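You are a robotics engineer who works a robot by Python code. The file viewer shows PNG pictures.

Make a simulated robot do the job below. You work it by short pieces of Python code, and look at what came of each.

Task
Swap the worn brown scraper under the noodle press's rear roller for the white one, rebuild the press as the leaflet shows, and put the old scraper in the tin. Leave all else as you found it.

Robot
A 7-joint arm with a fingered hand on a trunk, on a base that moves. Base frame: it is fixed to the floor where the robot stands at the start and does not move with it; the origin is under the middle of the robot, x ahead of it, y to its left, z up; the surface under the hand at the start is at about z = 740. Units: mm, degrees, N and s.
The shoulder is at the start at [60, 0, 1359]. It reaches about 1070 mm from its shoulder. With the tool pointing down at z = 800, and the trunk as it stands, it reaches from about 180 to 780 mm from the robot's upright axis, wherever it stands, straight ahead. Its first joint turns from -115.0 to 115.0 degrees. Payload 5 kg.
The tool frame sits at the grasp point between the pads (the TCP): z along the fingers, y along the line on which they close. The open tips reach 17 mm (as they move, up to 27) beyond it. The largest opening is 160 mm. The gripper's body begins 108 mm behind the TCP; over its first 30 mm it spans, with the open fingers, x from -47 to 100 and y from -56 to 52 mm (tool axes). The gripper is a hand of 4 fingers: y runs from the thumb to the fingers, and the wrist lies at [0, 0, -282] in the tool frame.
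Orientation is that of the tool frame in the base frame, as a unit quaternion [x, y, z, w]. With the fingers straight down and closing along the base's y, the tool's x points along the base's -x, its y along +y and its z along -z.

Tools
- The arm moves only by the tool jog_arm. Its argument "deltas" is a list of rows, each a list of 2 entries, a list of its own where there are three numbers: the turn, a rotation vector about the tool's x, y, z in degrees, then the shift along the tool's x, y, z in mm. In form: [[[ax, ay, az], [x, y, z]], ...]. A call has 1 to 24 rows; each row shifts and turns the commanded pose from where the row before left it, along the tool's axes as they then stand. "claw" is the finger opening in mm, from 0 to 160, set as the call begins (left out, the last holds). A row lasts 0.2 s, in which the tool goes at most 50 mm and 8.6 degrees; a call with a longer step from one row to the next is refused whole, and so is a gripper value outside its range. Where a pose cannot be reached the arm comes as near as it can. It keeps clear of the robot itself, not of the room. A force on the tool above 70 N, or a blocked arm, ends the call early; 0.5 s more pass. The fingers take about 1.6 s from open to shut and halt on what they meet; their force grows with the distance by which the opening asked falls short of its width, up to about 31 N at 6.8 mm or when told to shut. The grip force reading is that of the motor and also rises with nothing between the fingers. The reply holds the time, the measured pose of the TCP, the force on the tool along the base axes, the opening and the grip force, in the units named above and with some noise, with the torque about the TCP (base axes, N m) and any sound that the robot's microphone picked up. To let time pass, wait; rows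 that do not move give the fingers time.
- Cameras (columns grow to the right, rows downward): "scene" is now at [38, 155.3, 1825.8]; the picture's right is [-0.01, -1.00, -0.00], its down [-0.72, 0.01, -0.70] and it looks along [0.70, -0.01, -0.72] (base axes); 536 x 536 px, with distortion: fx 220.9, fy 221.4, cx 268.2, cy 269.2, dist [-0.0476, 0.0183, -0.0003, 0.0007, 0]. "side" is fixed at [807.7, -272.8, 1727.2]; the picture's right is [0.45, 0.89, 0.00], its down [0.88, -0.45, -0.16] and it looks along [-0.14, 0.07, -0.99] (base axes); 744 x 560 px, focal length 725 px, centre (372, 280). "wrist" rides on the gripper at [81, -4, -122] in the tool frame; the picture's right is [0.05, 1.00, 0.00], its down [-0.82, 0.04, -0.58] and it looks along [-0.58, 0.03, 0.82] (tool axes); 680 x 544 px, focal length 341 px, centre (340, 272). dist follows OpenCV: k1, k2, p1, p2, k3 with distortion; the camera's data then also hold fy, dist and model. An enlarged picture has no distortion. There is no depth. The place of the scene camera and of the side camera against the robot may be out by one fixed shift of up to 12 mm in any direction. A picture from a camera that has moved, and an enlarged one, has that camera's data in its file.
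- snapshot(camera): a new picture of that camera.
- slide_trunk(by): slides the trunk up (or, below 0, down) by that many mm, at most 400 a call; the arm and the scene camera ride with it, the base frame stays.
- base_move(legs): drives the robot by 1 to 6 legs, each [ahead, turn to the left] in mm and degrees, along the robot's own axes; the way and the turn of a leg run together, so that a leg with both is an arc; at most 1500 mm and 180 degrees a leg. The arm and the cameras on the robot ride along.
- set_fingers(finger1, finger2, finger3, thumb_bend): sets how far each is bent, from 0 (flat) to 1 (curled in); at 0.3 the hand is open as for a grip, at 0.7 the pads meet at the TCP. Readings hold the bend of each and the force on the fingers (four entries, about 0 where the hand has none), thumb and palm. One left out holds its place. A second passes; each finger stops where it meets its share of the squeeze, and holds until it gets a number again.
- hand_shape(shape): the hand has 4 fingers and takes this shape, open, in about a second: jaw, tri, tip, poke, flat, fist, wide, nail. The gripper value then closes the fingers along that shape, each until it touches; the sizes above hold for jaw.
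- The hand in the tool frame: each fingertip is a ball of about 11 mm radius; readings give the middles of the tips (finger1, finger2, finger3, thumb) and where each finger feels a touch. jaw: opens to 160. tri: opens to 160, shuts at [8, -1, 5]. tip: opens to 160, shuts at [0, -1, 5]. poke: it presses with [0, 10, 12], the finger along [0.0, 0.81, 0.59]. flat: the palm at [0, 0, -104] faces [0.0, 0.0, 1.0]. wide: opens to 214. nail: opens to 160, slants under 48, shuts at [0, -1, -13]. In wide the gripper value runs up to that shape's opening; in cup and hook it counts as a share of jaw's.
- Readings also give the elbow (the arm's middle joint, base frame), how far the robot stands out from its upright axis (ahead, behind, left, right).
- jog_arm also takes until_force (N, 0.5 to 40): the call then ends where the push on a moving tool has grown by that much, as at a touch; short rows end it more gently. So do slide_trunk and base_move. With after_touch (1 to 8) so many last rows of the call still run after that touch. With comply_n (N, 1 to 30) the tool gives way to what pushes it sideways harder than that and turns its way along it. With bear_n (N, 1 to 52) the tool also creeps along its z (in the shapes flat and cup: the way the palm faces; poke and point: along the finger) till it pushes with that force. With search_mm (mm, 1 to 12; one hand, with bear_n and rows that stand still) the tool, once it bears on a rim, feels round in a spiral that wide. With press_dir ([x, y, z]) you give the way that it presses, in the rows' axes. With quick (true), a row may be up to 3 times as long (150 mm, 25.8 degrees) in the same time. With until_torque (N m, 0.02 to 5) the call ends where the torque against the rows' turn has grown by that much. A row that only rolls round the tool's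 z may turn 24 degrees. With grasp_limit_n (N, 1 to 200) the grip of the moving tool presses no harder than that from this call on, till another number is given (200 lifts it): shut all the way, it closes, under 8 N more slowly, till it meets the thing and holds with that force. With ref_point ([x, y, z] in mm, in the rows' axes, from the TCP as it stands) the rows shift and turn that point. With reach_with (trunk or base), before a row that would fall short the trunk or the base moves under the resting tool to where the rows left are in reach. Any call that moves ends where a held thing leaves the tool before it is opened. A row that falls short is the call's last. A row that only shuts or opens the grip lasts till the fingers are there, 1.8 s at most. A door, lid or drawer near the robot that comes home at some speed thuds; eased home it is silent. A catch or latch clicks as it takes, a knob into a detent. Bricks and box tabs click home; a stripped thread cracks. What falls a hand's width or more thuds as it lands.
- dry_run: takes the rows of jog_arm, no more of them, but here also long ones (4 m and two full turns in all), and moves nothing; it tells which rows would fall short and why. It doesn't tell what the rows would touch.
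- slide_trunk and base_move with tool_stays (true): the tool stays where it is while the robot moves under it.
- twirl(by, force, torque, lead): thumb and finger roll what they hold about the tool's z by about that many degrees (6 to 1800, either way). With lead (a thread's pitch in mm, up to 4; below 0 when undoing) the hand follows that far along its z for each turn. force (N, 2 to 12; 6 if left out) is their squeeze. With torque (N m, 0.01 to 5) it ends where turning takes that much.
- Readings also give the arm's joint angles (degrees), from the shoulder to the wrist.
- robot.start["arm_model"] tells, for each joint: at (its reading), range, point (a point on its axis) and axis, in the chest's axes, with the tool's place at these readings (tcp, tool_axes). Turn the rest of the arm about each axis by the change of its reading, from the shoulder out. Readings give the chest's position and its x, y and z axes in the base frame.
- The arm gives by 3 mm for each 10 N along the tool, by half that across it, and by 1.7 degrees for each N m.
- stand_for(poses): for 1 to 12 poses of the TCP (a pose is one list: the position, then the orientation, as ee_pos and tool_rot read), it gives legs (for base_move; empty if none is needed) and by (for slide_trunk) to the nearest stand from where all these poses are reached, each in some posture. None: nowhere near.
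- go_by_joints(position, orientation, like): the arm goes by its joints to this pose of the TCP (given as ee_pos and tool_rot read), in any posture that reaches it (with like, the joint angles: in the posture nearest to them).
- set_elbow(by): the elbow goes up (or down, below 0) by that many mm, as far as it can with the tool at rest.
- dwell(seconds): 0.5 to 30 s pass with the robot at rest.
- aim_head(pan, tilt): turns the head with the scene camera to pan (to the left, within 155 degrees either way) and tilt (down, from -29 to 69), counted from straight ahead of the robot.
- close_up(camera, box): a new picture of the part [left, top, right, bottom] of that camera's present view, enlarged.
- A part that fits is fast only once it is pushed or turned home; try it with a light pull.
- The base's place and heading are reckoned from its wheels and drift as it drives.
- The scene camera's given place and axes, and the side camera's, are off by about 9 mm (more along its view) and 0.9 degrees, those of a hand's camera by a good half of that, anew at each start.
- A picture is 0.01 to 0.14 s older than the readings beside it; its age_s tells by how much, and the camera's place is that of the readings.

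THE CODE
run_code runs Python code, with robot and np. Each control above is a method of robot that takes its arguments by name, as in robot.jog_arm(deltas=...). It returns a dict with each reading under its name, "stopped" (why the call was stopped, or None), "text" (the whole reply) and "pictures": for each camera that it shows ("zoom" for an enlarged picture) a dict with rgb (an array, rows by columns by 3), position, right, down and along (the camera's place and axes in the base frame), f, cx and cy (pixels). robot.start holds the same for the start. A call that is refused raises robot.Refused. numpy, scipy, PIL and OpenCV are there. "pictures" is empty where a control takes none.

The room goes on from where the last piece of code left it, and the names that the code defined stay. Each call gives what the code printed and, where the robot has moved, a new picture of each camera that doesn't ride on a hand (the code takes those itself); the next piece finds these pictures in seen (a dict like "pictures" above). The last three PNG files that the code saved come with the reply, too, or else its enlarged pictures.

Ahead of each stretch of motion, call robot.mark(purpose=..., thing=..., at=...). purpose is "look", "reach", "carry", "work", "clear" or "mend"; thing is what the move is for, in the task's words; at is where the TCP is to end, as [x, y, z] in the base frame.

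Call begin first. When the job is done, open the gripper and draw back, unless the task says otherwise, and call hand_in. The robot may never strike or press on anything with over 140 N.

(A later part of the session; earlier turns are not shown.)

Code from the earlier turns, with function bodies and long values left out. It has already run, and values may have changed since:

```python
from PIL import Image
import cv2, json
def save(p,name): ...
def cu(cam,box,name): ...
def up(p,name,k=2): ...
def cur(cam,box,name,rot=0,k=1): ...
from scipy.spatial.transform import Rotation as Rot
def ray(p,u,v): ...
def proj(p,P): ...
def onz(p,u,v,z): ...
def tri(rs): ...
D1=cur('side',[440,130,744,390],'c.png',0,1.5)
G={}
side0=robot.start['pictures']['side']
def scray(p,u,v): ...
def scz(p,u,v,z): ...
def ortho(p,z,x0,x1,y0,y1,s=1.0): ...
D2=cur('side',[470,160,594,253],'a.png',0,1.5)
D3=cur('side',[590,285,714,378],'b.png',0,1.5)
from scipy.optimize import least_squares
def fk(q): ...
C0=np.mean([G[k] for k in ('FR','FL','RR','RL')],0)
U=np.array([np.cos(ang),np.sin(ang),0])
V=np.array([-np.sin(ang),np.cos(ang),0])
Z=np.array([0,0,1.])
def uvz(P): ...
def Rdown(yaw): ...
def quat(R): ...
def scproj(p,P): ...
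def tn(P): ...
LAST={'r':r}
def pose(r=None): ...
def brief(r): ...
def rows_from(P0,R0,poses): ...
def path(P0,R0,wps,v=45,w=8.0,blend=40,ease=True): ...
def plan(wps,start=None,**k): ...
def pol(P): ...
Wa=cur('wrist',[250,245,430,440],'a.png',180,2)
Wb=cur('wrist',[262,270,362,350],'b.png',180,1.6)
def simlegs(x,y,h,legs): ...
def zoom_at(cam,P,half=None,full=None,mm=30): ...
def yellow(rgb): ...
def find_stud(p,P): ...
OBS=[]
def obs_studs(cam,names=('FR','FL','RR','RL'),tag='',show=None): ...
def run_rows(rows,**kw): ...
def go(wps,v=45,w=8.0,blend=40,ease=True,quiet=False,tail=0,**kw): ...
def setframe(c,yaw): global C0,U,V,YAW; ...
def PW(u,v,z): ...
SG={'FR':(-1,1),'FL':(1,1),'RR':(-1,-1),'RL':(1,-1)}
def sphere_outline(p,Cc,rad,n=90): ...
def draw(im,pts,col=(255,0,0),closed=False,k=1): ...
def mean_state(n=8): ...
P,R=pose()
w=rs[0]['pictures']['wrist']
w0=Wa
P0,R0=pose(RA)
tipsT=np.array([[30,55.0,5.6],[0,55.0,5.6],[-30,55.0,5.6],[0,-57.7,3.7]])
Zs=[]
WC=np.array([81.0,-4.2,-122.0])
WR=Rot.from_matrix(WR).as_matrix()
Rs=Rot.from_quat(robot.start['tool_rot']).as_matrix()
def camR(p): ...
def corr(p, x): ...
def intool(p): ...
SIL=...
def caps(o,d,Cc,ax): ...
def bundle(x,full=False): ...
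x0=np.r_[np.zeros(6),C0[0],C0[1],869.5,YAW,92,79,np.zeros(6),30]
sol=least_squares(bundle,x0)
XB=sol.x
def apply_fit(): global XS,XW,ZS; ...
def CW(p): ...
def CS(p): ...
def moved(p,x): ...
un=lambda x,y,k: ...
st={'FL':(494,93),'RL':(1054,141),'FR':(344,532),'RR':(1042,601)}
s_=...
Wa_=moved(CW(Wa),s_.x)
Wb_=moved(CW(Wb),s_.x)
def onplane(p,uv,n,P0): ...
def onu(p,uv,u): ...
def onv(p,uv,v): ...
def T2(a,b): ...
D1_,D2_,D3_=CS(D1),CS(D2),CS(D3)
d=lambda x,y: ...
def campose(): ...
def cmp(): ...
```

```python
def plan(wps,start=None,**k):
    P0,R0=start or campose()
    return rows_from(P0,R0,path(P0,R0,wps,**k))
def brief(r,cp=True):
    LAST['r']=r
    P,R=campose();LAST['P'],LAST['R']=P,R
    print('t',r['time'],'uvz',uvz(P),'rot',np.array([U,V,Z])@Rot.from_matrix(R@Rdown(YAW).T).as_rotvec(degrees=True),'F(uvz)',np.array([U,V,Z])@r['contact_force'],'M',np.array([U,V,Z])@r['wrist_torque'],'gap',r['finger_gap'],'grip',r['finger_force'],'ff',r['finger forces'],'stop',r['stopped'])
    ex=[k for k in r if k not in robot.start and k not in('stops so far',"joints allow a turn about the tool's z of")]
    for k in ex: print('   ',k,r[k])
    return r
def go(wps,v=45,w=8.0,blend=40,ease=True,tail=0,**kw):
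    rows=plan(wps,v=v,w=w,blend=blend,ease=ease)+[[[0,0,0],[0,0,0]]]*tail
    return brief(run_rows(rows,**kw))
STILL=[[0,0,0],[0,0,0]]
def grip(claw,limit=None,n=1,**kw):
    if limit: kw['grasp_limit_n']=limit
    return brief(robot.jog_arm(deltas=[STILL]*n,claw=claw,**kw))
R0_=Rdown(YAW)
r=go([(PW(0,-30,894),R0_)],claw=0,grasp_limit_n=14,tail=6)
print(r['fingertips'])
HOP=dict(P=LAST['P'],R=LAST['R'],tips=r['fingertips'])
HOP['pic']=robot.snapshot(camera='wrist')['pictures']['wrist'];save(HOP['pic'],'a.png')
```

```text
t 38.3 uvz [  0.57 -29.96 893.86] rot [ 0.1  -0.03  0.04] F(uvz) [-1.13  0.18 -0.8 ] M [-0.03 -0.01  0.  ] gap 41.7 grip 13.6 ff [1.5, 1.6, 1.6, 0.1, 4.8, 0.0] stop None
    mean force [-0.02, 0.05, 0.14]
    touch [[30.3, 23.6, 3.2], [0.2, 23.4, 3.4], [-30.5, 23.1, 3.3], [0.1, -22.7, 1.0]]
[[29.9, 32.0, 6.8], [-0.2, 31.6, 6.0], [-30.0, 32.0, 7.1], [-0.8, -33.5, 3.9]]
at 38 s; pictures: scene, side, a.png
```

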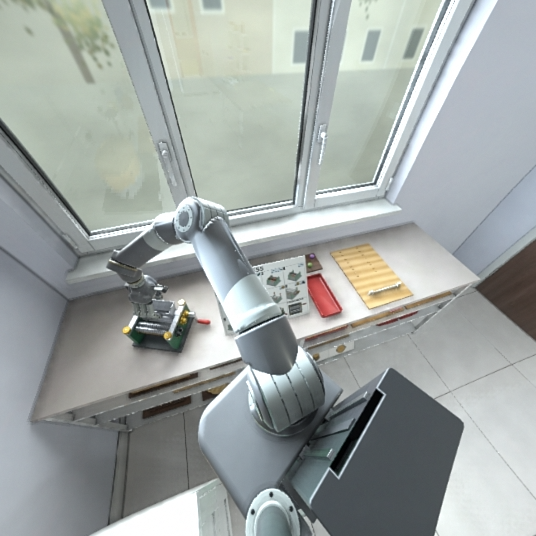

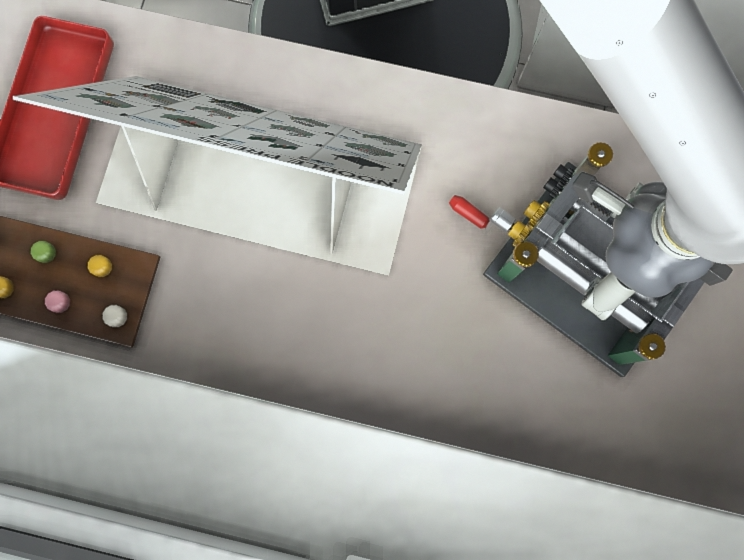

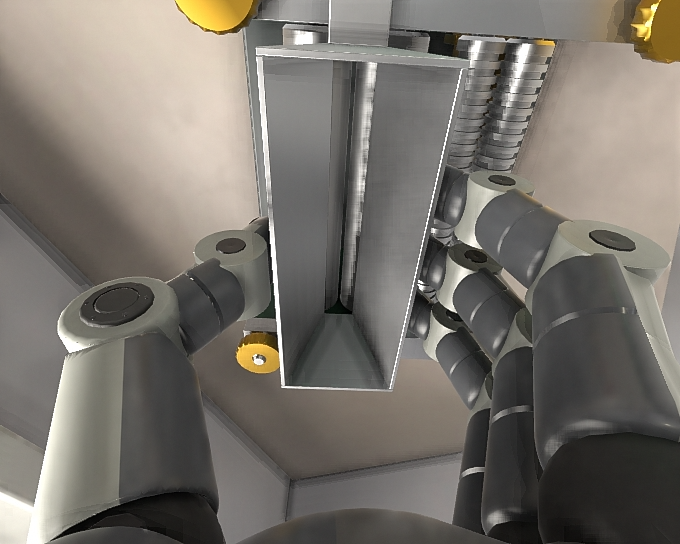

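```python
robot.mark(purpose='carry',thing='hopper',at=PW(0,-30,940).tolist())
r=go([(PW(0.5,-30,940),R0_)],v=8,until_force=10,tail=2)
save(robot.snapshot(camera='wrist')['pictures']['wrist'],'a.png')
p=zoom_at('scene',PW(0,-30,890),half=40);up(p,'b.png',1)
```

```text
t 40.8 uvz [ -1.84 -28.56 939.4 ] rot [ 0.04 -0.07  0.16] F(uvz) [ 0.4   0.15 -0.5 ] M [-0.02  0.01 -0.02] gap 40.5 grip 13.8 ff [4.1, 4.1, 4.1, 0.1, 12.2, 0.0] stop None
    mean force [0.21, -0.46, -0.9]
    touch [[30.6, 24.1, 3.5], [-0.4, 24.4, 3.8], [-29.5, 23.8, 5.0], [-0.2, -22.9, 1.1]]
at 41 s; pictures: scene, side, a.png, b.png
```

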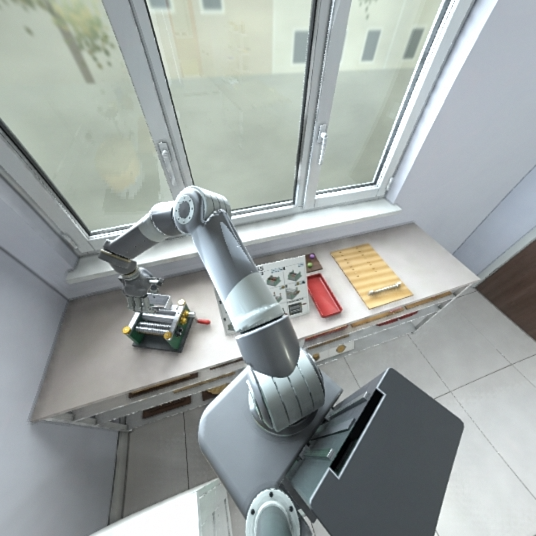

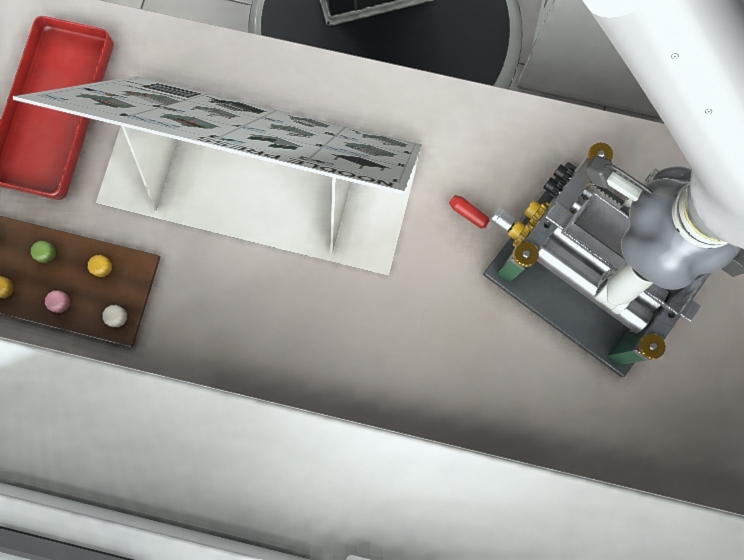

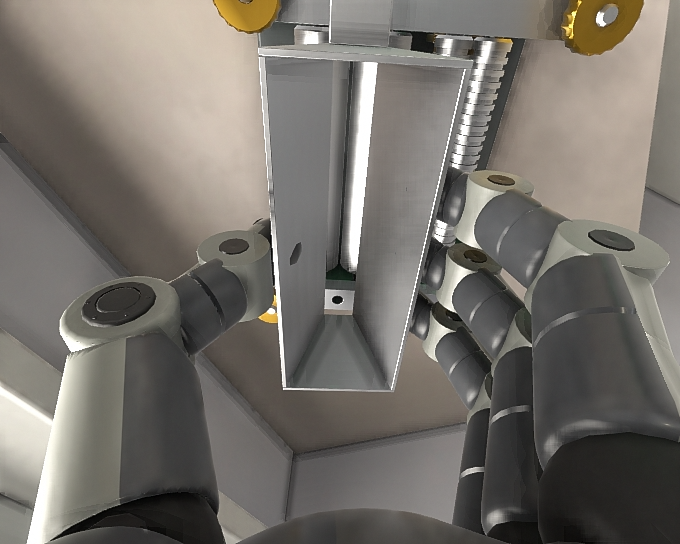

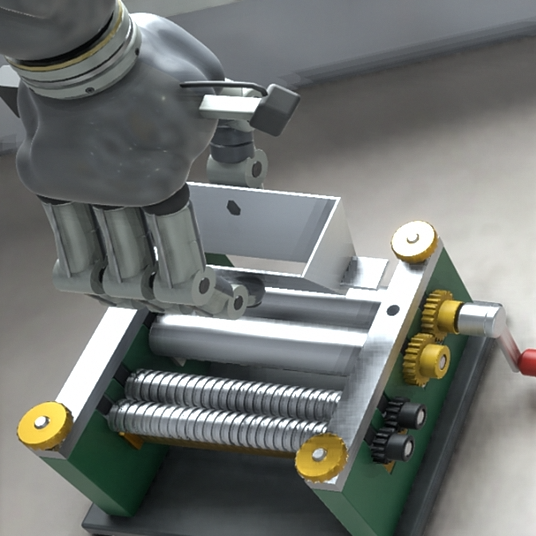

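```python
def obs_studs(cam,names=('FR','FL','RR','RL'),tag='',show=None):
    full=robot.snapshot(camera=cam)['pictures'][cam];ims=[]
    for k in names:
        c=proj(full,G[k]);H,W=full['rgb'].shape[:2]
        if not(10<c[0]<W-10 and 10<c[1]<H-10): continue
        p=zoom_at(cam,G[k],full=full,mm=35);q=CW(p) if cam=='wrist' else CS(p);b=find_stud(q,G[k]);im=p['rgb'].copy()
        if b is not None:
            OBS.append(dict(cam=cam,k=k,uv=b[1],p={x:p[x] for x in p if x!='rgb'},tag=tag))
            cv2.drawMarker(im,tuple(int(round(x)) for x in b[1]),(255,0,0),cv2.MARKER_CROSS,30,1)
            print(cam,k,uvz(onz(q,*b[1],G[k][2])),round(b[2]))
        ims.append(cv2.resize(im,None,fx=.5,fy=.5,interpolation=cv2.INTER_AREA))
    if show and ims: Image.fromarray(np.hstack(ims)).save(show)
obs_studs('wrist',tag='v3')
w=CW(robot.snapshot(camera='wrist')['pictures']['wrist'])
print('rim far',onu(w,(283,388),71),onu(w,(396,391),71),'bottom far',onu(w,(325,314),69),onu(w,(353,315),69))
print('hole',uvz(onz(w,337.5,300,862.3)))
w1=CW(HOP['pic']);print('seated: rim far',onu(w1,(281,387),73),'bottom',onu(w1,(325,313),71),onu(w1,(351,314),71))
p=zoom_at('scene',PW(-80,-30,900),half=16);up(p,'a.png',1)
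p=zoom_at('side',PW(80,-30,900),mm=30);up(p,'b.png',1)
```

```text
wrist FR [-90.54  78.52 876.93] 61
rim far [ 71.   -56.48 955.09] [ 71.     1.76 954.18] bottom far [ 69.   -37.44 900.64] [ 69.   -19.49 900.38]
hole [ 89.48 -28.96 862.3 ]
seated: rim far [ 73.   -59.1  909.19] bottom [ 71.   -38.99 854.52] [ 71.   -22.32 854.4 ]
at 41 s; pictures: a.png, b.png
```

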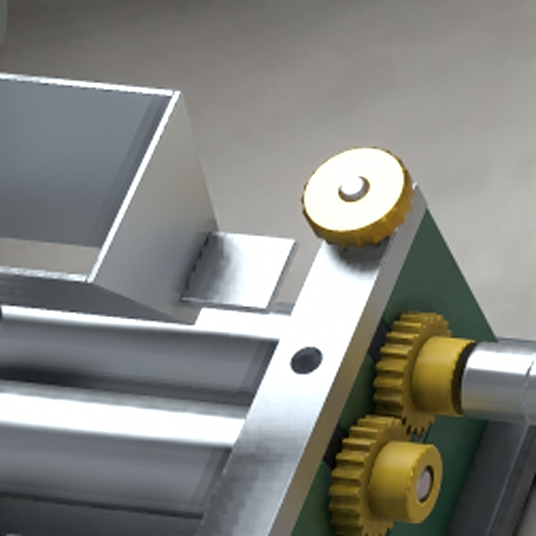

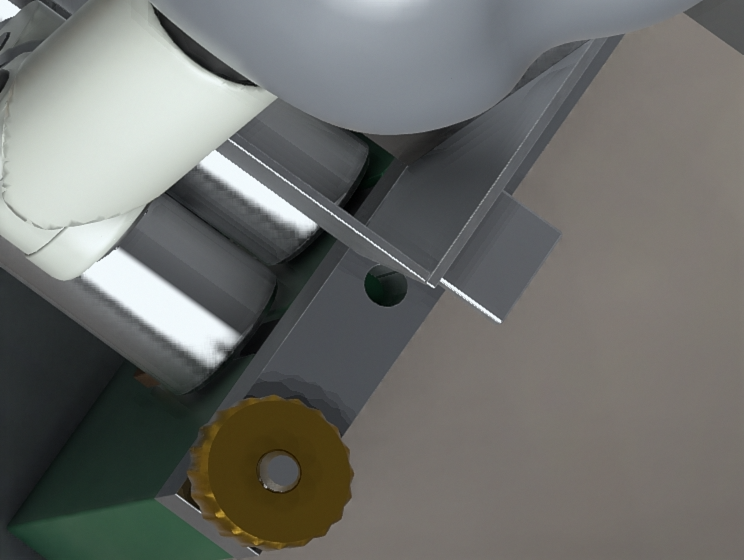

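```python
def ortho_uv(p,z,u0,u1,v0,v1,s=1.0):
    us=np.arange(u1,u0,-s);vs=np.arange(v0,v1,s)   # columns: u falling (as the robot sees it), rows: v rising
    Vv,Uu=np.meshgrid(vs,us,indexing='ij');Pp=C0+Uu[...,None]*U+Vv[...,None]*V+z*Z-p['position']
    zc=Pp@p['along'];x=p['cx']+p['f']*(Pp@p['right'])/zc;y=p['cy']+p['f']*(Pp@p['down'])/zc
    return cv2.remap(p['rgb'],x.astype('f4'),y.astype('f4'),cv2.INTER_CUBIC)
ZT=744
sd=CS(side0)
im=ortho_uv(sd,ZT,-750,300,-350,400).copy()
for u in range(-700,300,100): cv2.line(im,(300-u,0),(300-u,750),(255,0,0),1);cv2.putText(im,str(u),(302-u,12),0,0.45,(255,255,0))
for v in range(-300,400,100): cv2.line(im,(0,v+350),(1050,v+350),(255,0,0),1);cv2.putText(im,str(v),(2,v+347),0,0.45,(255,255,0))
SH=np.array(r['chest position'])+60*np.array(r['chest axes'][0]);su=uvz(SH);print('shoulder',SH,su)
cv2.circle(im,(int(300-su[0]),int(su[1]+350)),745,(0,255,0),1)
e1=onz(sd,250,32,ZT);e2=onz(sd,744,140,ZT);print(uvz(e1),uvz(e2),np.degrees(np.arctan2(*(e2-e1)[1::-1])))
ED=(e2-e1)/np.linalg.norm(e2-e1);EN=np.cross(ED,Z)
def inside(P): return (np.array(P)-e1)@EN
a=uvz(e1-300*ED);b=uvz(e1+1200*ED);cv2.line(im,(int(300-a[0]),int(a[1]+350)),(int(300-b[0]),int(b[1]+350)),(0,255,255),1)
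Image.fromarray(im).save('a.png')
print('leaflet foot',uvz(onz(sd,421,144,ZT)),inside(onz(sd,421,144,ZT)),'top',uvz(onz(sd,404,189,1012)))
```

```text
shoulder [ 167.86  106.   1270.19] [-550.58  291.42 1270.19]
[-593.34  -15.68  744.  ] [ 63.2 279.9 744. ] 48.71338024961714
leaflet foot [-294.06   -1.06  744.  ] 109.52264341336449 top [-232.53 -138.73 1012.  ]
at 41 s; pictures: a.png
```

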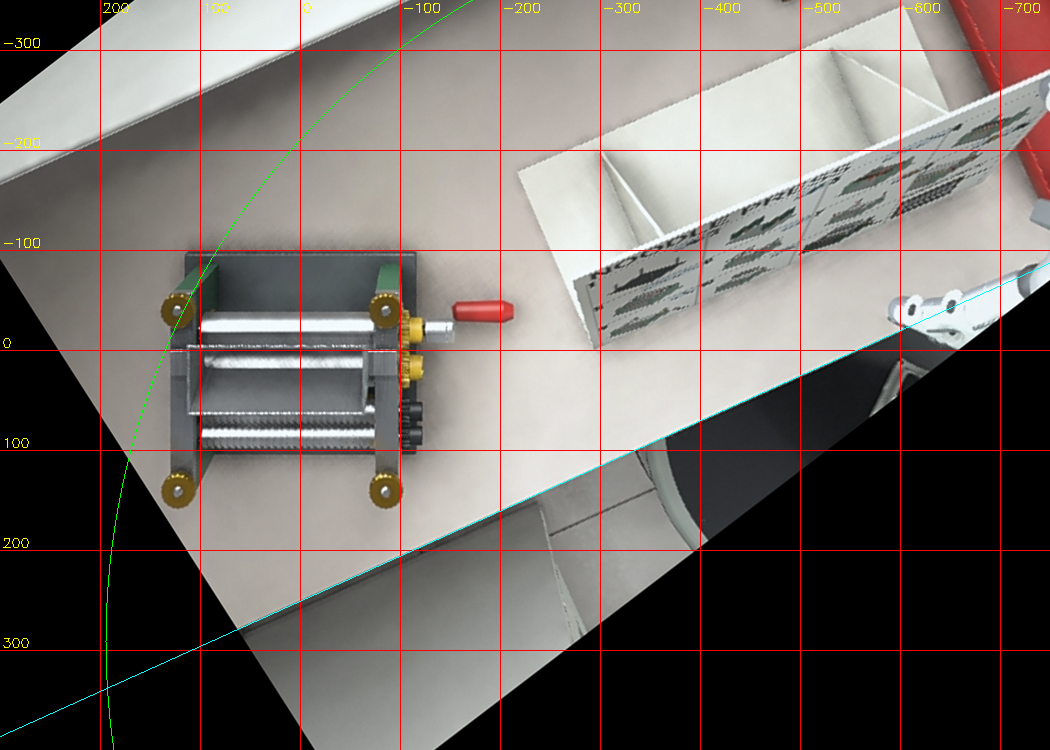

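```python
FOOT=onz(sd,421,144,ZT);EY=np.degrees(np.arctan2(ED[1],ED[0]))
def SP(s,d,z): 
    P=FOOT+s*ED+(d-109.5)*EN;P[2]=z;return P
HS=SP(-318,52,800)
wps=[(PW(-60,10,955),Rdown(YAW-12)),(SP(40,80,950),Rdown(-35)),(SP(-230,65,900),Rdown(-115)),(SP(-318,52,850),Rdown(EY-180)),(HS,Rdown(EY-180))]
rows=plan(wps,w=8.4);print(len(rows))
ps=path(*campose(),wps,w=8.4)
P0,R0=campose()
d_=robot.dry_run(deltas=rows_from(P0,R0,ps[1::2]+[ps[-1]]));print(d_['text'])
if 'every row is in reach' in d_['text']:
    robot.mark(purpose='carry',thing='hopper',at=SP(-318,52,785).tolist())
    r=go(wps,w=8.4)
    print(r['joint angles'],r['chest position'])
    save(robot.snapshot(camera='wrist')['pictures']['wrist'],'a.png')
```

```text
22
every row is in reach
fingertips at the last pose, as now bent (base frame): [[315.0, -252.0, 794.0], [295.0, -274.0, 794.0], [275.0, -297.0, 794.0], [247.0, -232.0, 795.0]]
t 45.7 uvz [-604.88  -77.43  801.63] rot [  -0.08   -0.17 -156.13] F(uvz) [ 0.03  0.54 -1.3 ] M [-0.04 -0.02 -0.01] gap 40.6 grip 14.2 ff [4.3, 4.3, 4.2, 0.0, 12.2, 0.1] stop None
    touch [[29.4, 23.7, 3.5], [-0.6, 22.9, 2.2], [-31.1, 23.1, 4.2], [-0.1, -22.8, 1.1]]
[60.9, 52.4, 0.2, 127.3, -44.6, 0.3, 12.2] [109.3, 119.4, 1270.4]
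at 46 s; pictures: scene, side, a.png
```

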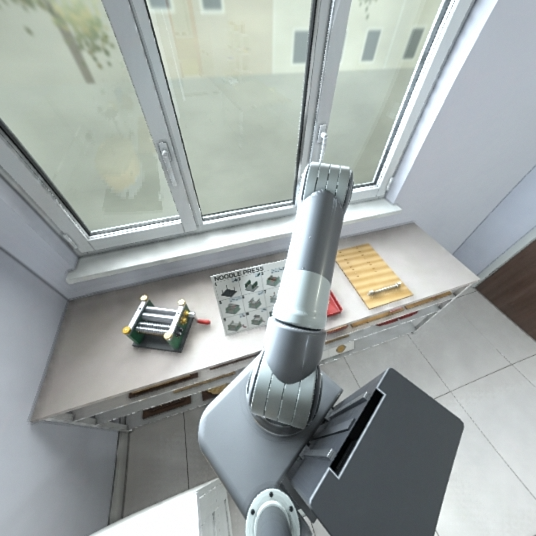

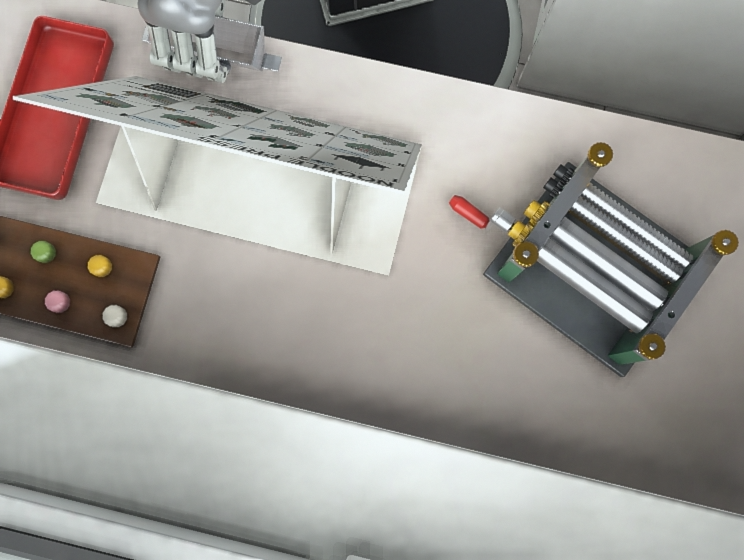

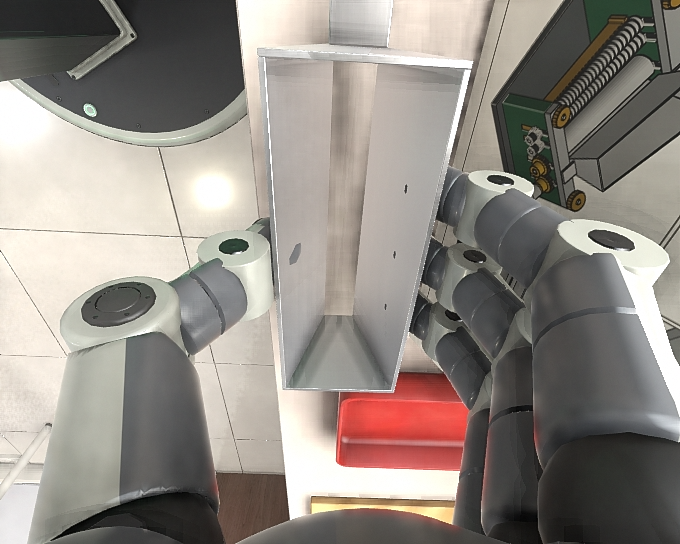

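```python
RH=Rdown(EY-180)
r=go([(SP(-318,52,778),RH)],v=3,ease=False,until_force=2.0)
print(r['text'].split('head pan')[1][:300])
r=grip(50,n=3)
HOP['P2'],HOP['R2']=LAST['P'],LAST['R']
w=robot.snapshot(camera='wrist')['pictures']['wrist'];save(w,'a.png')
```

```text
t 47.9 uvz [-608.45  -79.24  780.61] rot [  -0.14   -0.25 -155.59] F(uvz) [-0.4  -0.15 -0.9 ] M [ 0.01 -0.02  0.01] gap 40.6 grip 14.0 ff [4.2, 4.3, 4.6, 0.1, 12.7, 0.1] stop stopped in row 8: the force on the tool changed by as much as was asked; the commanded pose now lies on the row's line, as far along as the tool got
    touch [[29.9, 23.5, 2.4], [0.1, 23.2, 3.8], [-30.1, 22.1, 2.8], [0.2, -23.0, 0.6]]
    stopped in row 8 the force on the tool changed by as much as was asked; the commanded pose now lies on the row's line, as far along as the tool got
, tilt: [-45.0, 50.1]
stops so far: 1
stopped in row 8: the force on the tool changed by as much as was asked; the commanded pose now lies on the row's line, as far along as the tool got
t 49.2 uvz [-608.51  -79.34  780.92] rot [  -0.15   -0.27 -155.6 ] F(uvz) [ 0.02 -0.67 -0.5 ] M [ 0.01 -0.   -0.02] gap 49.1 grip 0.0 ff [0.0, 0.0, 0.0, 0.0, 0.1, 0.0] stop None
    mean force [0.06, 0.03, -0.43]
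at 49 s; pictures: scene, side, a.png
```

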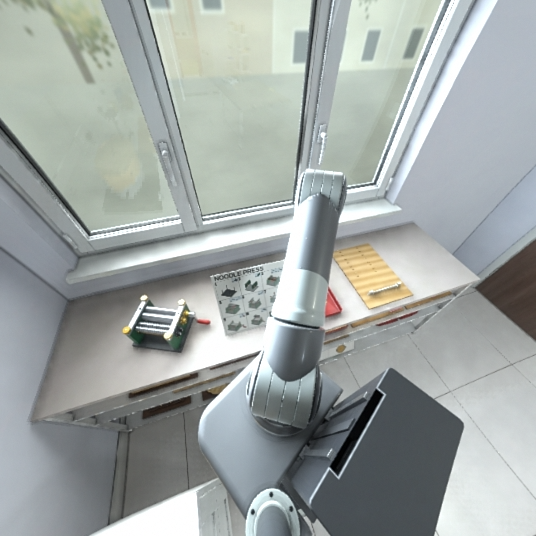

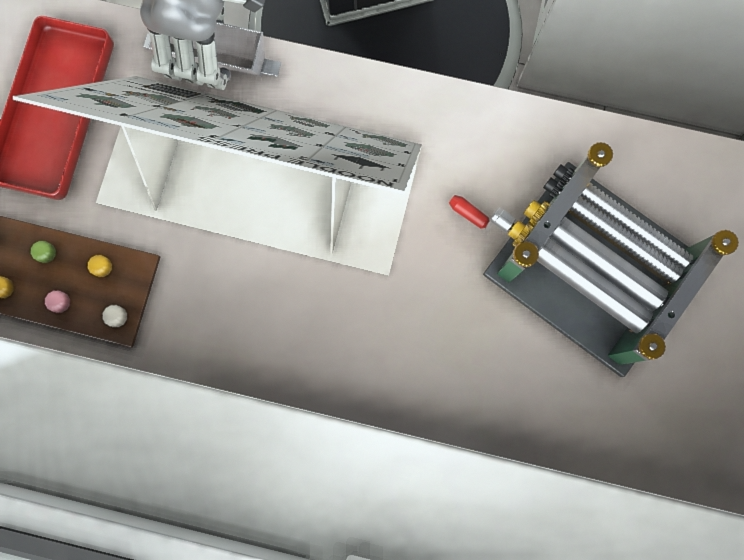

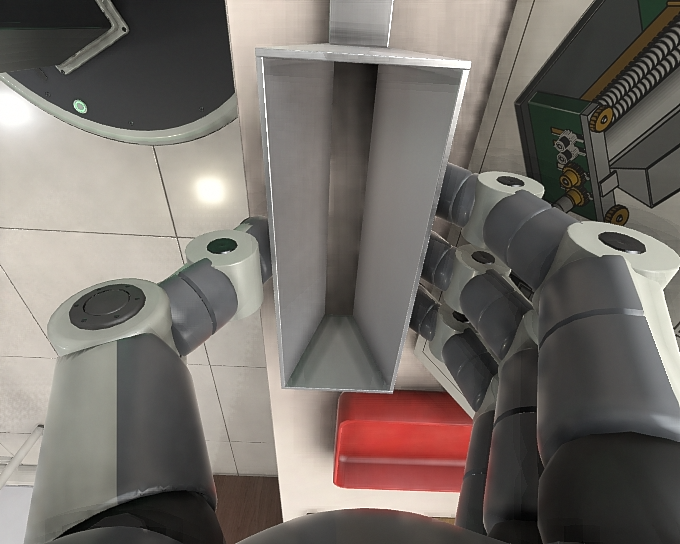

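```python
ZT=740.7
RN=Rdown(YAW-90)
P0,R0=campose()
robot.mark(purpose='clear',thing='hopper',at=(P0+[0,0,70]).tolist())
r=run_rows([STILL]+plan([(P0+[0,0,70],RH)],v=30),claw=76)
robot.mark(purpose='reach',thing='front right nut',at=PW(-90,78,877).tolist())
r=go([(SP(-200,55,920),Rdown(-115)),(PW(-90,78,950),RN)])
r=brief(robot.hand_shape(shape='tip'));print(r['fingertips'],r['bend'],r['joint angles'])
obs_studs('wrist',tag='v4')
save(robot.snapshot(camera='wrist')['pictures']['wrist'],'a.png')
p=zoom_at('scene',PW(-90,78,960),half=45);up(p,'b.png',1)
```

```text
t 54.4 uvz [-91.23  76.75 949.53] rot [ -0.32   0.15 -90.01] F(uvz) [ 0.81 -0.15  0.3 ] M [ 0.    0.   -0.02] gap 75.5 grip 0.1 ff [0.0, 0.1, 0.0, 0.0, 0.0, 0.0] stop None
t 55.3 uvz [-90.97  76.6  949.32] rot [ -0.26   0.11 -90.03] F(uvz) [-0.22 -0.01  0.6 ] M [-0.03 -0.01  0.  ] gap 159.4 grip 0.1 ff [0.0, 0.0, 0.0, 0.1, 0.1, 0.0] stop None
[[30.1, 118.0, -11.4], [-0.1, 88.8, 7.3], [-30.3, 118.4, -10.3], [-0.5, -89.7, 5.3]] [0.07, 0.31, 0.08, 0.31] [14.9, 44.5, 33.8, 110.2, -51.2, 43.9, -4.7]
wrist FR [-91.34  76.9  876.93] 46
at 55 s; pictures: scene, side, a.png, b.png
```

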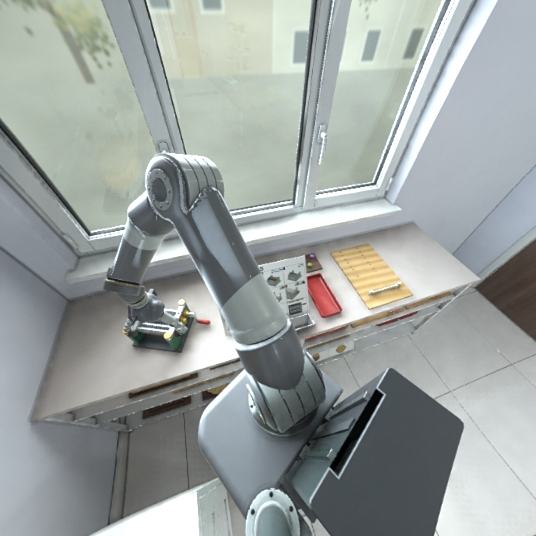

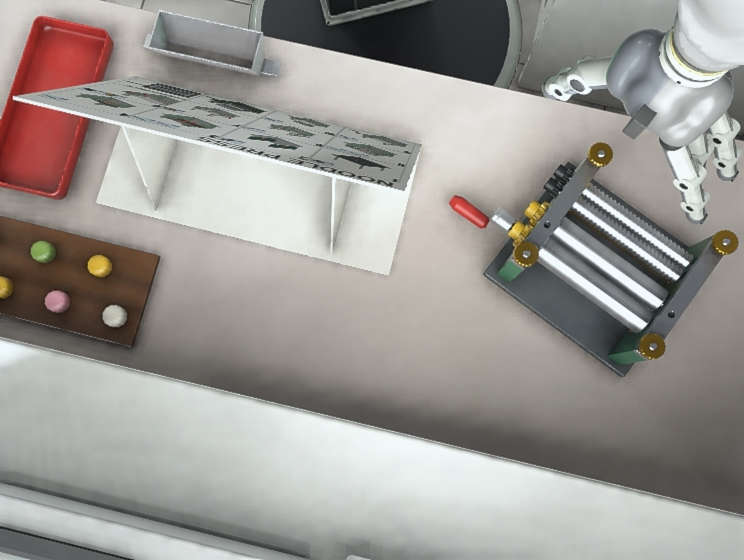

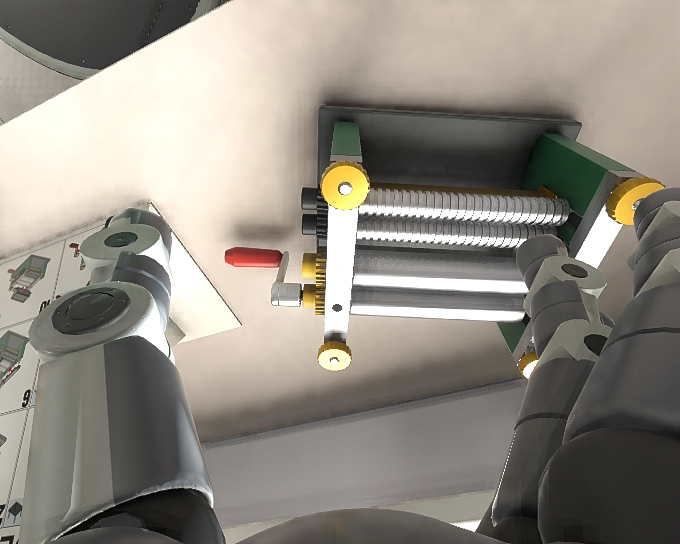

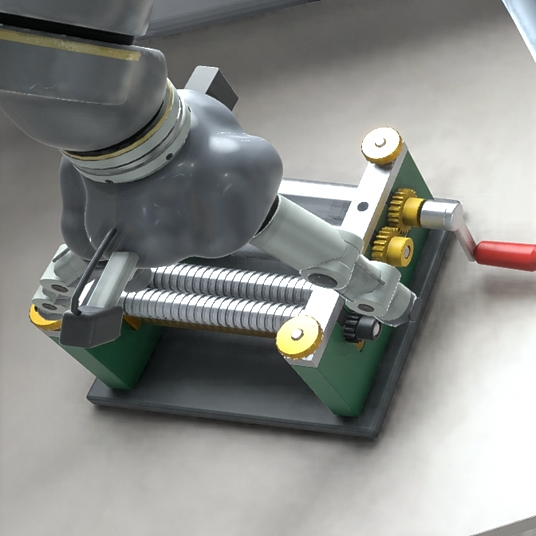

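```python
p=zoom_at('wrist',G['RR'],mm=35);q=CW(p);print(proj(q,G['RR']))
def yellow(rgb):
    a=rgb.astype(float);return (a[...,0]-a[...,2]>40)&(a[...,1]-a[...,2]>25)&(a[...,0]>=a[...,1]-8)
def circ(q,c,rad,n=60): return [proj(q,np.array(c)+rad*(np.cos(t)*U+np.sin(t)*V)) for t in np.linspace(0,2*np.pi,n)]
im=p['rgb'].copy()
for z in (875,862.3): draw(im,circ(q,np.r_[G['RR'][:2],z],14.5))
Image.fromarray(im).save('a.png');pRR=p
p=zoom_at('wrist',G['FR'],mm=35);q=CW(p);im=p['rgb'].copy()
for z in (875,862.3): draw(im,circ(q,np.r_[G['FR'][:2],z],14.5))
Image.fromarray(im).save('b.png')
p=zoom_at('wrist',PW(70,50,815),mm=35);save(p,'c.png');pcomb=CW(p)
```

```text
[363.62 242.13]
at 55 s; pictures: a.png, b.png, c.png
```

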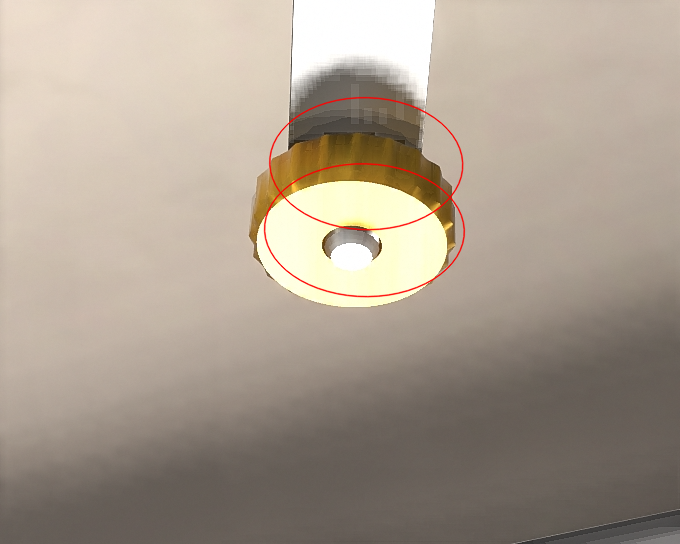

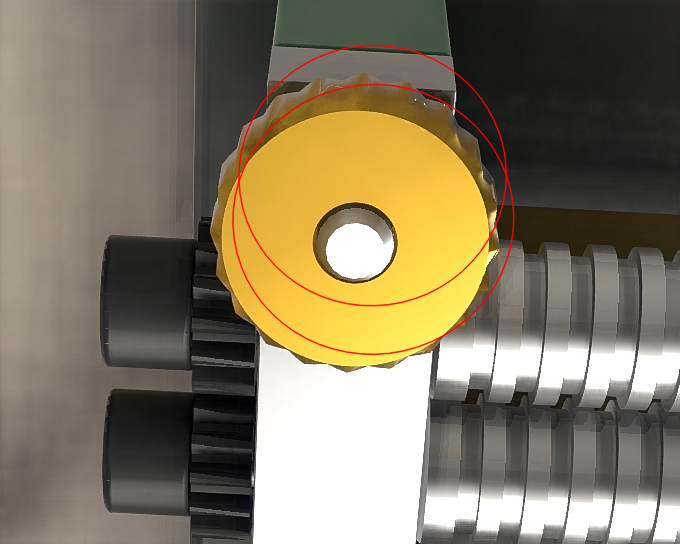

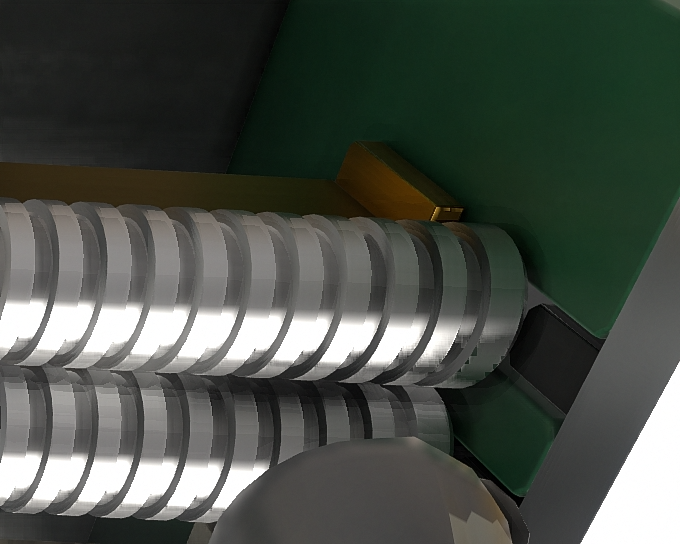

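```python
OBS.append(dict(cam='wrist',k='RR',uv=np.array([352,247.5]),p={x:pRR[x] for x in pRR if x!='rgb'},tag='v4'))
def refit(show=True):
    global XB
    sol=least_squares(bundle,XB,loss='soft_l1');XB=sol.x;apply_fit()
    if show:
        print(XB);print(np.sqrt(np.diag(np.linalg.inv(sol.jac.T@sol.jac)))[:12])
        f=bundle(XB)
        print([(o['tag'],o['k'],np.round(f[2*i:2*i+2]*0.4,1).tolist()) for i,o in enumerate(OBS)]);print(f[2*len(OBS):])
refit()
q=CW(pRR)
print('nut top',onplane(q,(352,244),V,G['RR']),'rim top',onplane(q,(352,181),V,G['RR']+14*V),'rim bot',onplane(q,(352,134),V,G['RR']+14.5*V),'stud top',onplane(q,(351,256),V,G['RR']))
```

```text
[ -1.83   1.96  -0.29  -0.39  -0.37  -0.27 788.46  68.34 877.85  24.49
  89.96  78.04  -4.52   4.95   5.27   0.24  -0.18   1.18  38.74]
[0.6  0.48 0.71 0.08 0.13 0.12 0.39 0.32 0.84 0.11 0.26 0.19]
[('v0', 'FR', [0.2, -0.2]), ('v0', 'FL', [-0.0, -0.2]), ('v0', 'RR', [-0.1, 0.3]), ('v0', 'RL', [-0.2, 0.4]), ('s', 'FR', [-0.1, -0.1]), ('s', 'FL', [0.1, 0.1]), ('s', 'RR', [0.1, 0.1]), ('s', 'RL', [-0.1, -0.1]), ('v1', 'FR', [-0.0, -0.0]), ('v1', 'RR', [0.6, -0.0]), ('v1', 'RL', [0.2, -0.2]), ('v2', 'FR', [0.1, -0.7]), ('v2', 'RL', [-0.5, 0.2]), ('v3', 'FR', [-0.2, 0.1]), ('v4', 'FR', [0.1, -0.1]), ('v4', 'RR', [0.3, -0.0])]
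[-0.16 -0.23 -0.62  0.33  0.24 -0.89 -0.5  -0.02 -0.37  0.19 -0.25 -1.13
 -0.06 -0.1  -0.28 -0.38 -0.82 -0.42  0.36 -0.26 -0.14 -0.12  0.03 -0.5
 -0.46  0.49 -0.07 -0.78 -0.74 -0.54 -0.3   0.33  0.35  0.16 -0.12  0.79
  0.44]
nut top [738.69 -40.09 877.24] rim top [732.37 -27.58 877.76] rim bot [731.95 -27.22 869.41] stud top [738.61 -40.12 879.43]
at 55 s; pictures: none, as the robot has not moved
```

```python
def settle(P,R,tol=0.6,n=2,**kw):
    for i in range(n):
        P0,R0=campose();e=np.array(P)-P0;eR=np.degrees(np.linalg.norm(Rot.from_matrix(R0.T@R).as_rotvec()))
        if np.linalg.norm(e)<tol and eR<0.4: break
        brief(robot.jog_arm(deltas=rows_from(P0,R0,[(np.array(P),R)]),**kw))
ZN=880.5
def NP(k,z): return np.r_[G[k][:2],z]
robot.mark(purpose='reach',thing='front right nut',at=NP('FR',ZN).tolist())
r=go([(NP('FR',ZN),RN)],v=16,claw=44)
settle(NP('FR',ZN),RN,tol=1.0)
print(LAST['r']['fingertips'])
p=zoom_at('wrist',G['FR'],mm=45);save(p,'a.png');pn0=CW(p)
```

```text
t 57.0 uvz [-88.93  77.75 881.99] rot [  0.18   0.06 -90.08] F(uvz) [-0.91  0.41 -0.1 ] M [ 0.05  0.01 -0.04] gap 65.0 grip 0.0 ff [0.0, 0.1, 0.1, 0.0, 0.1, 0.0] stop None
t 58.1 uvz [-90.79  77.43 881.94] rot [  0.22  -0.02 -90.19] F(uvz) [-0.12 -0.27  0.4 ] M [0.02 0.01 0.  ] gap 43.2 grip 0.1 ff [0.0, 0.0, 0.1, 0.1, 0.0, 0.0] stop None
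t 58.8 uvz [-88.66  78.34 879.31] rot [ -0.17   0.25 -89.55] F(uvz) [-0.43 -0.46  0.3 ] M [0.02 0.   0.03] gap 44.4 grip 0.1 ff [0.0, 0.1, 0.0, 0.0, 0.0, 0.1] stop None
[[29.8, 124.6, -15.8], [-0.5, 31.7, 6.2], [-29.6, 122.6, -12.5], [-0.1, -34.4, 4.1]]
at 59 s; pictures: scene, side, a.png
```

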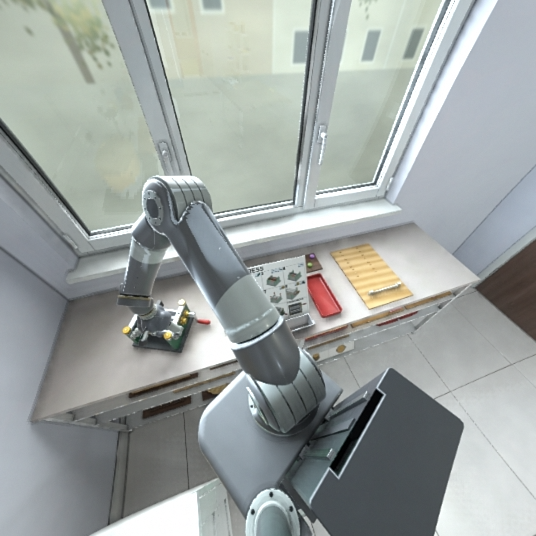

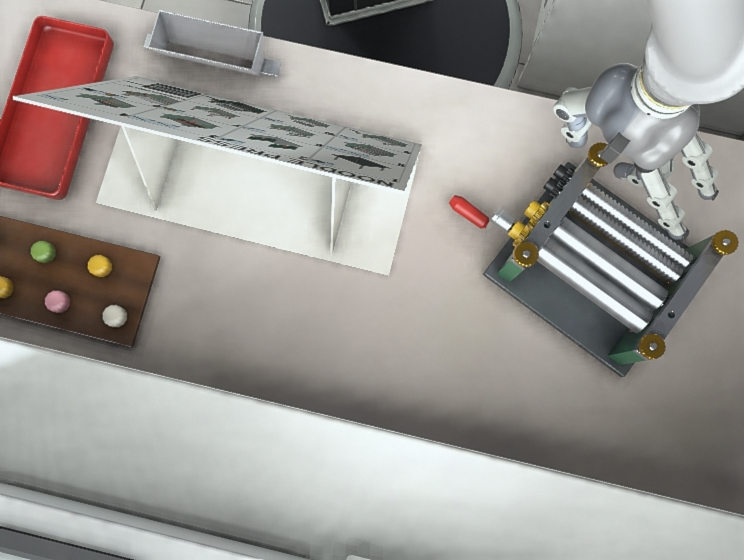

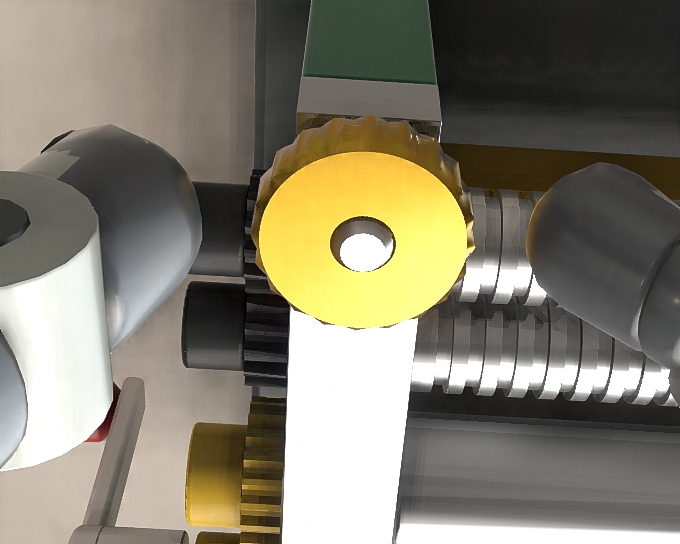

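```python
b=find_stud(pn0,G['FR']);print(uvz(onz(pn0,*b[1],ZS)), uvz(LAST['r']['ee_pos']))
robot.mark(purpose='work',thing='front right nut',at=NP('FR',ZN).tolist())
r=brief(robot.twirl(by=-360,force=8,lead=-1.25))
print(r['text'][-600:])
p=zoom_at('wrist',G['FR'],mm=45);save(p,'a.png');pn1=CW(p)
```

```text
[-89.65  78.86 877.85] [-87.27  78.28 878.4 ]
t 113.9 uvz [-93.82  73.23 881.46] rot [  0.55   3.6  -31.04] F(uvz) [ 0.24  0.77 -0.9 ] M [ 0.    0.   -0.01] gap 37.6 grip 0.1 ff [0.1, 0.7, 0.0, 0.0, 0.1, 0.0] stop None
    mean force [0.14, 0.42, 0.01]
    touch [None, [0.6, 20.5, 6.9], None, None]
    fingers rolled -360.0
    strokes 6
 forces: [0.1, 0.7, 0.0, 0.0, 0.1, 0.0]
fingertips: [[29.8, 124.6, -15.8], [-0.2, 29.7, 5.8], [-29.9, 121.3, -11.7], [0.2, -30.5, 4.4]]
touch: [-, [0.6, 20.5, 6.9], -, -]
joint angles: [12.7, 53.6, 30.6, 105.6, -54.5, 43.2, -62.5]
elbow: [474.9, -19.1, 1472.1]
trunk travel left (down, up): [-879.0, 111.0]
robot x, y, heading: [110.3, 120.5, -13.0]
stands out: [636.0, 302.0, 345.0, 345.0]
chest position: [109.3, 119.9, 1270.5]
chest axes: [[0.9744, -0.2249, -0.0001], [0.2249, 0.9744, -0.0001], [0.0001, 0.0001, 1.0]]
head pan, tilt: [-45.0, 50.1]
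stops so far: 1
fingers rolled: -360.0
strokes: 6
at 114 s; pictures: scene, side, a.png
```

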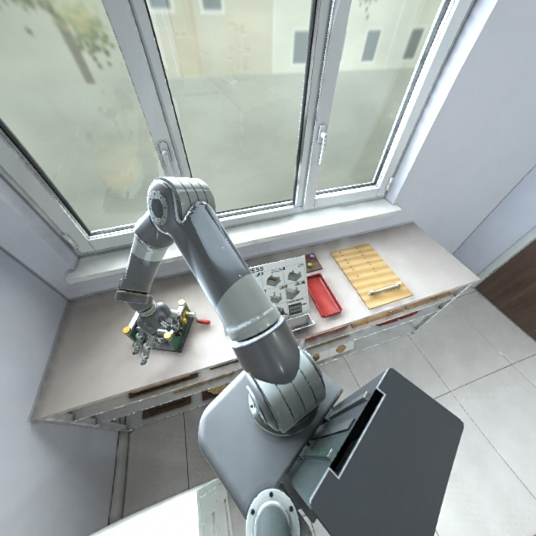

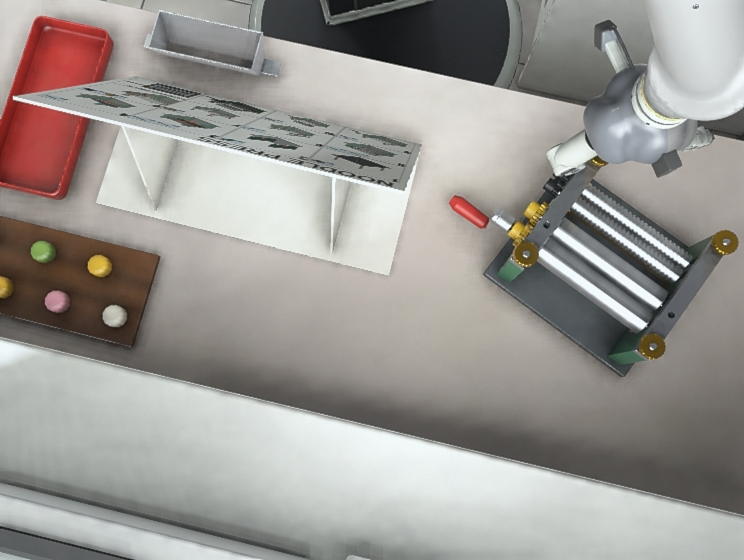

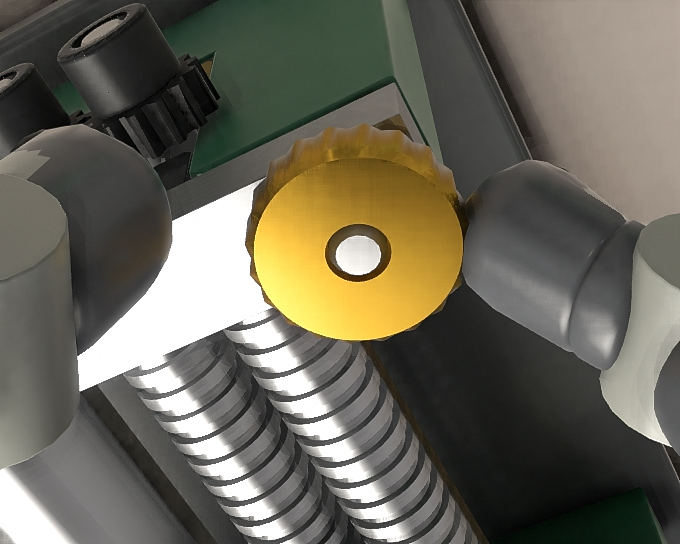

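```python
n0=len(OBS);obs_studs('side',tag='chk',show='a.png');del OBS[n0:]
P,R=campose()
Sx=onz(pn1,358,255,ZS+1.6);print('stud top',uvz(Sx),'nut top',onplane(pn1,(358,252.5),R[:,0],Sx))
Sx=onz(pn0,366,252,ZS+1.6);print('stud top',uvz(Sx),'nut top',onplane(pn0,(363,244),V,Sx))
```

```text
side FL [ 89.79  78.06 877.85] 55
side RR [-90.09 -78.03 877.85] 48
side RL [ 90.07 -77.98 877.85] 53
stud top [-90.22  77.64 879.45] nut top [674.14 101.62 878.85]
stud top [-89.41  78.64 879.45] nut top [674.13 102.68 877.54]
at 114 s; pictures: a.png
```

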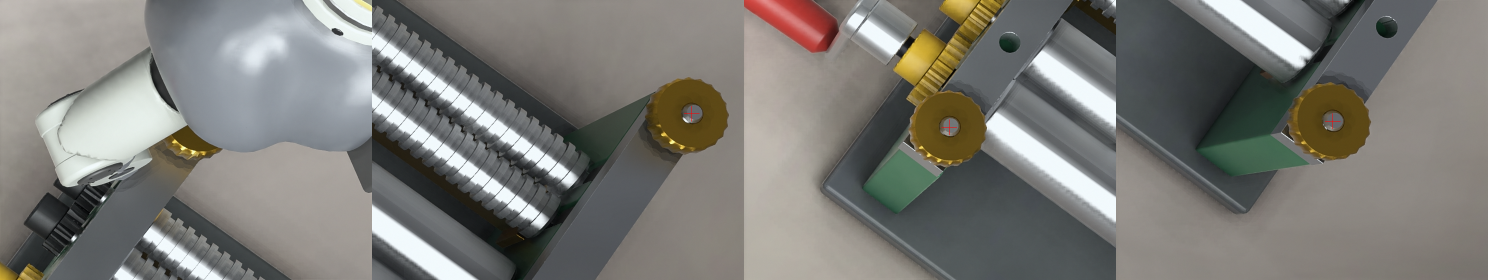

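```python
def est():
    P,R=campose();P2,R2=pose()
    return (P+P2)/2,R@Rot.from_rotvec(Rot.from_matrix(R.T@R2).as_rotvec()/2).as_matrix()
def yawrel(R): 
    x=-R[:,0];return (np.degrees(np.arctan2(x[1],x[0]))-YAW+180)%360-180
def brief(r,quiet=False):
    LAST['r']=r
    P,R=est();LAST['P'],LAST['R']=P,R
    if quiet and not r['stopped']: return r
    M=np.array([U,V,Z]);f=r.get('mean force',r['contact_force'])
    print('t',r['time'],'uvz',np.round(uvz(P),1),'yaw %.1f'%yawrel(R),'zdir',np.round(np.degrees(np.arcsin(M[:2]@R[:,2])),1),'F',np.round(M@f,1),'M',M@r['wrist_torque'],'gap',r['finger_gap'],'grip',r['finger_force'],'ff',r['finger forces'][:5],'q7',r['joint angles'][6],('STOP '+r['stopped'][:70]) if r['stopped'] else '')
    ex=[k for k in r if k not in robot.start and k not in('stops so far',"joints allow a turn about the tool's z of",'mean force','touch') and not k.startswith('stopped')]
    for k in ex: print('   ',k,r[k])
    return r
def plan(wps,start=None,**k):
    P0,R0=start or est()
    return rows_from(P0,R0,path(P0,R0,wps,**k))
def roll_rows(dyaw,step=24):   # dyaw>0: counter-clockwise seen from above
    n=int(np.ceil(abs(dyaw)/step+1));w=np.ones(n);w[0]=w[-1]=0.5;w=w/w.sum()
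    return [[[0,0,float(-dyaw*x)],[0,0,0]] for x in w]
def recentre_rows(P):
    P0,R0=est();return plan([(np.array(P),Rdown(YAW+yawrel(R0)))],v=10,ease=False)
robot.mark(purpose='work',thing='front right nut',at=NP('FR',882.5).tolist())
r=brief(run_rows(recentre_rows(NP('FR',882.5))+roll_rows(-209),claw=38));print(r['joint angles'])
r=grip(0,limit=10,n=1);print(r.get('touch'))
r=grip(0,n=2);print(r.get('touch'))
p=zoom_at('wrist',G['FR'],mm=45);save(p,'a.png')
```

```text
t 116.6 uvz [-89.3  77.5 882.2] yaw 119.9 zdir [0.2 0.1] F [-0.3 -0.1  0.3] M [-0.01 -0.03  0.  ] gap 37.6 grip 0.1 ff [0.1, 0.0, 0.0, 0.2, 0.0] q7 99.5 
[-22.6, 47.7, -12.2, 108.9, 14.5, 29.4, 99.5]
t 118.1 uvz [-88.4  77.4 881.9] yaw 120.2 zdir [0.2 0.1] F [0.4 0.4 0.1] M [-0.02 -0.   -0.03] gap 26.2 grip 9.9 ff [0.0, 8.1, 0.0, 0.0, 9.1] q7 99.3 
[None, [0.5, 14.7, 6.5], None, [-1.1, -15.4, 4.0]]
t 118.8 uvz [-88.4  77.4 881.9] yaw 120.2 zdir [0.2 0.1] F [ 1.3  0.8 -0.2] M [-0.02  0.01 -0.05] gap 26.2 grip 10.0 ff [0.0, 7.8, 0.1, 0.1, 9.3] q7 99.3 
[None, [1.5, 14.5, 6.2], None, [-0.7, -14.9, 3.8]]
at 119 s; pictures: scene, side, a.png
```

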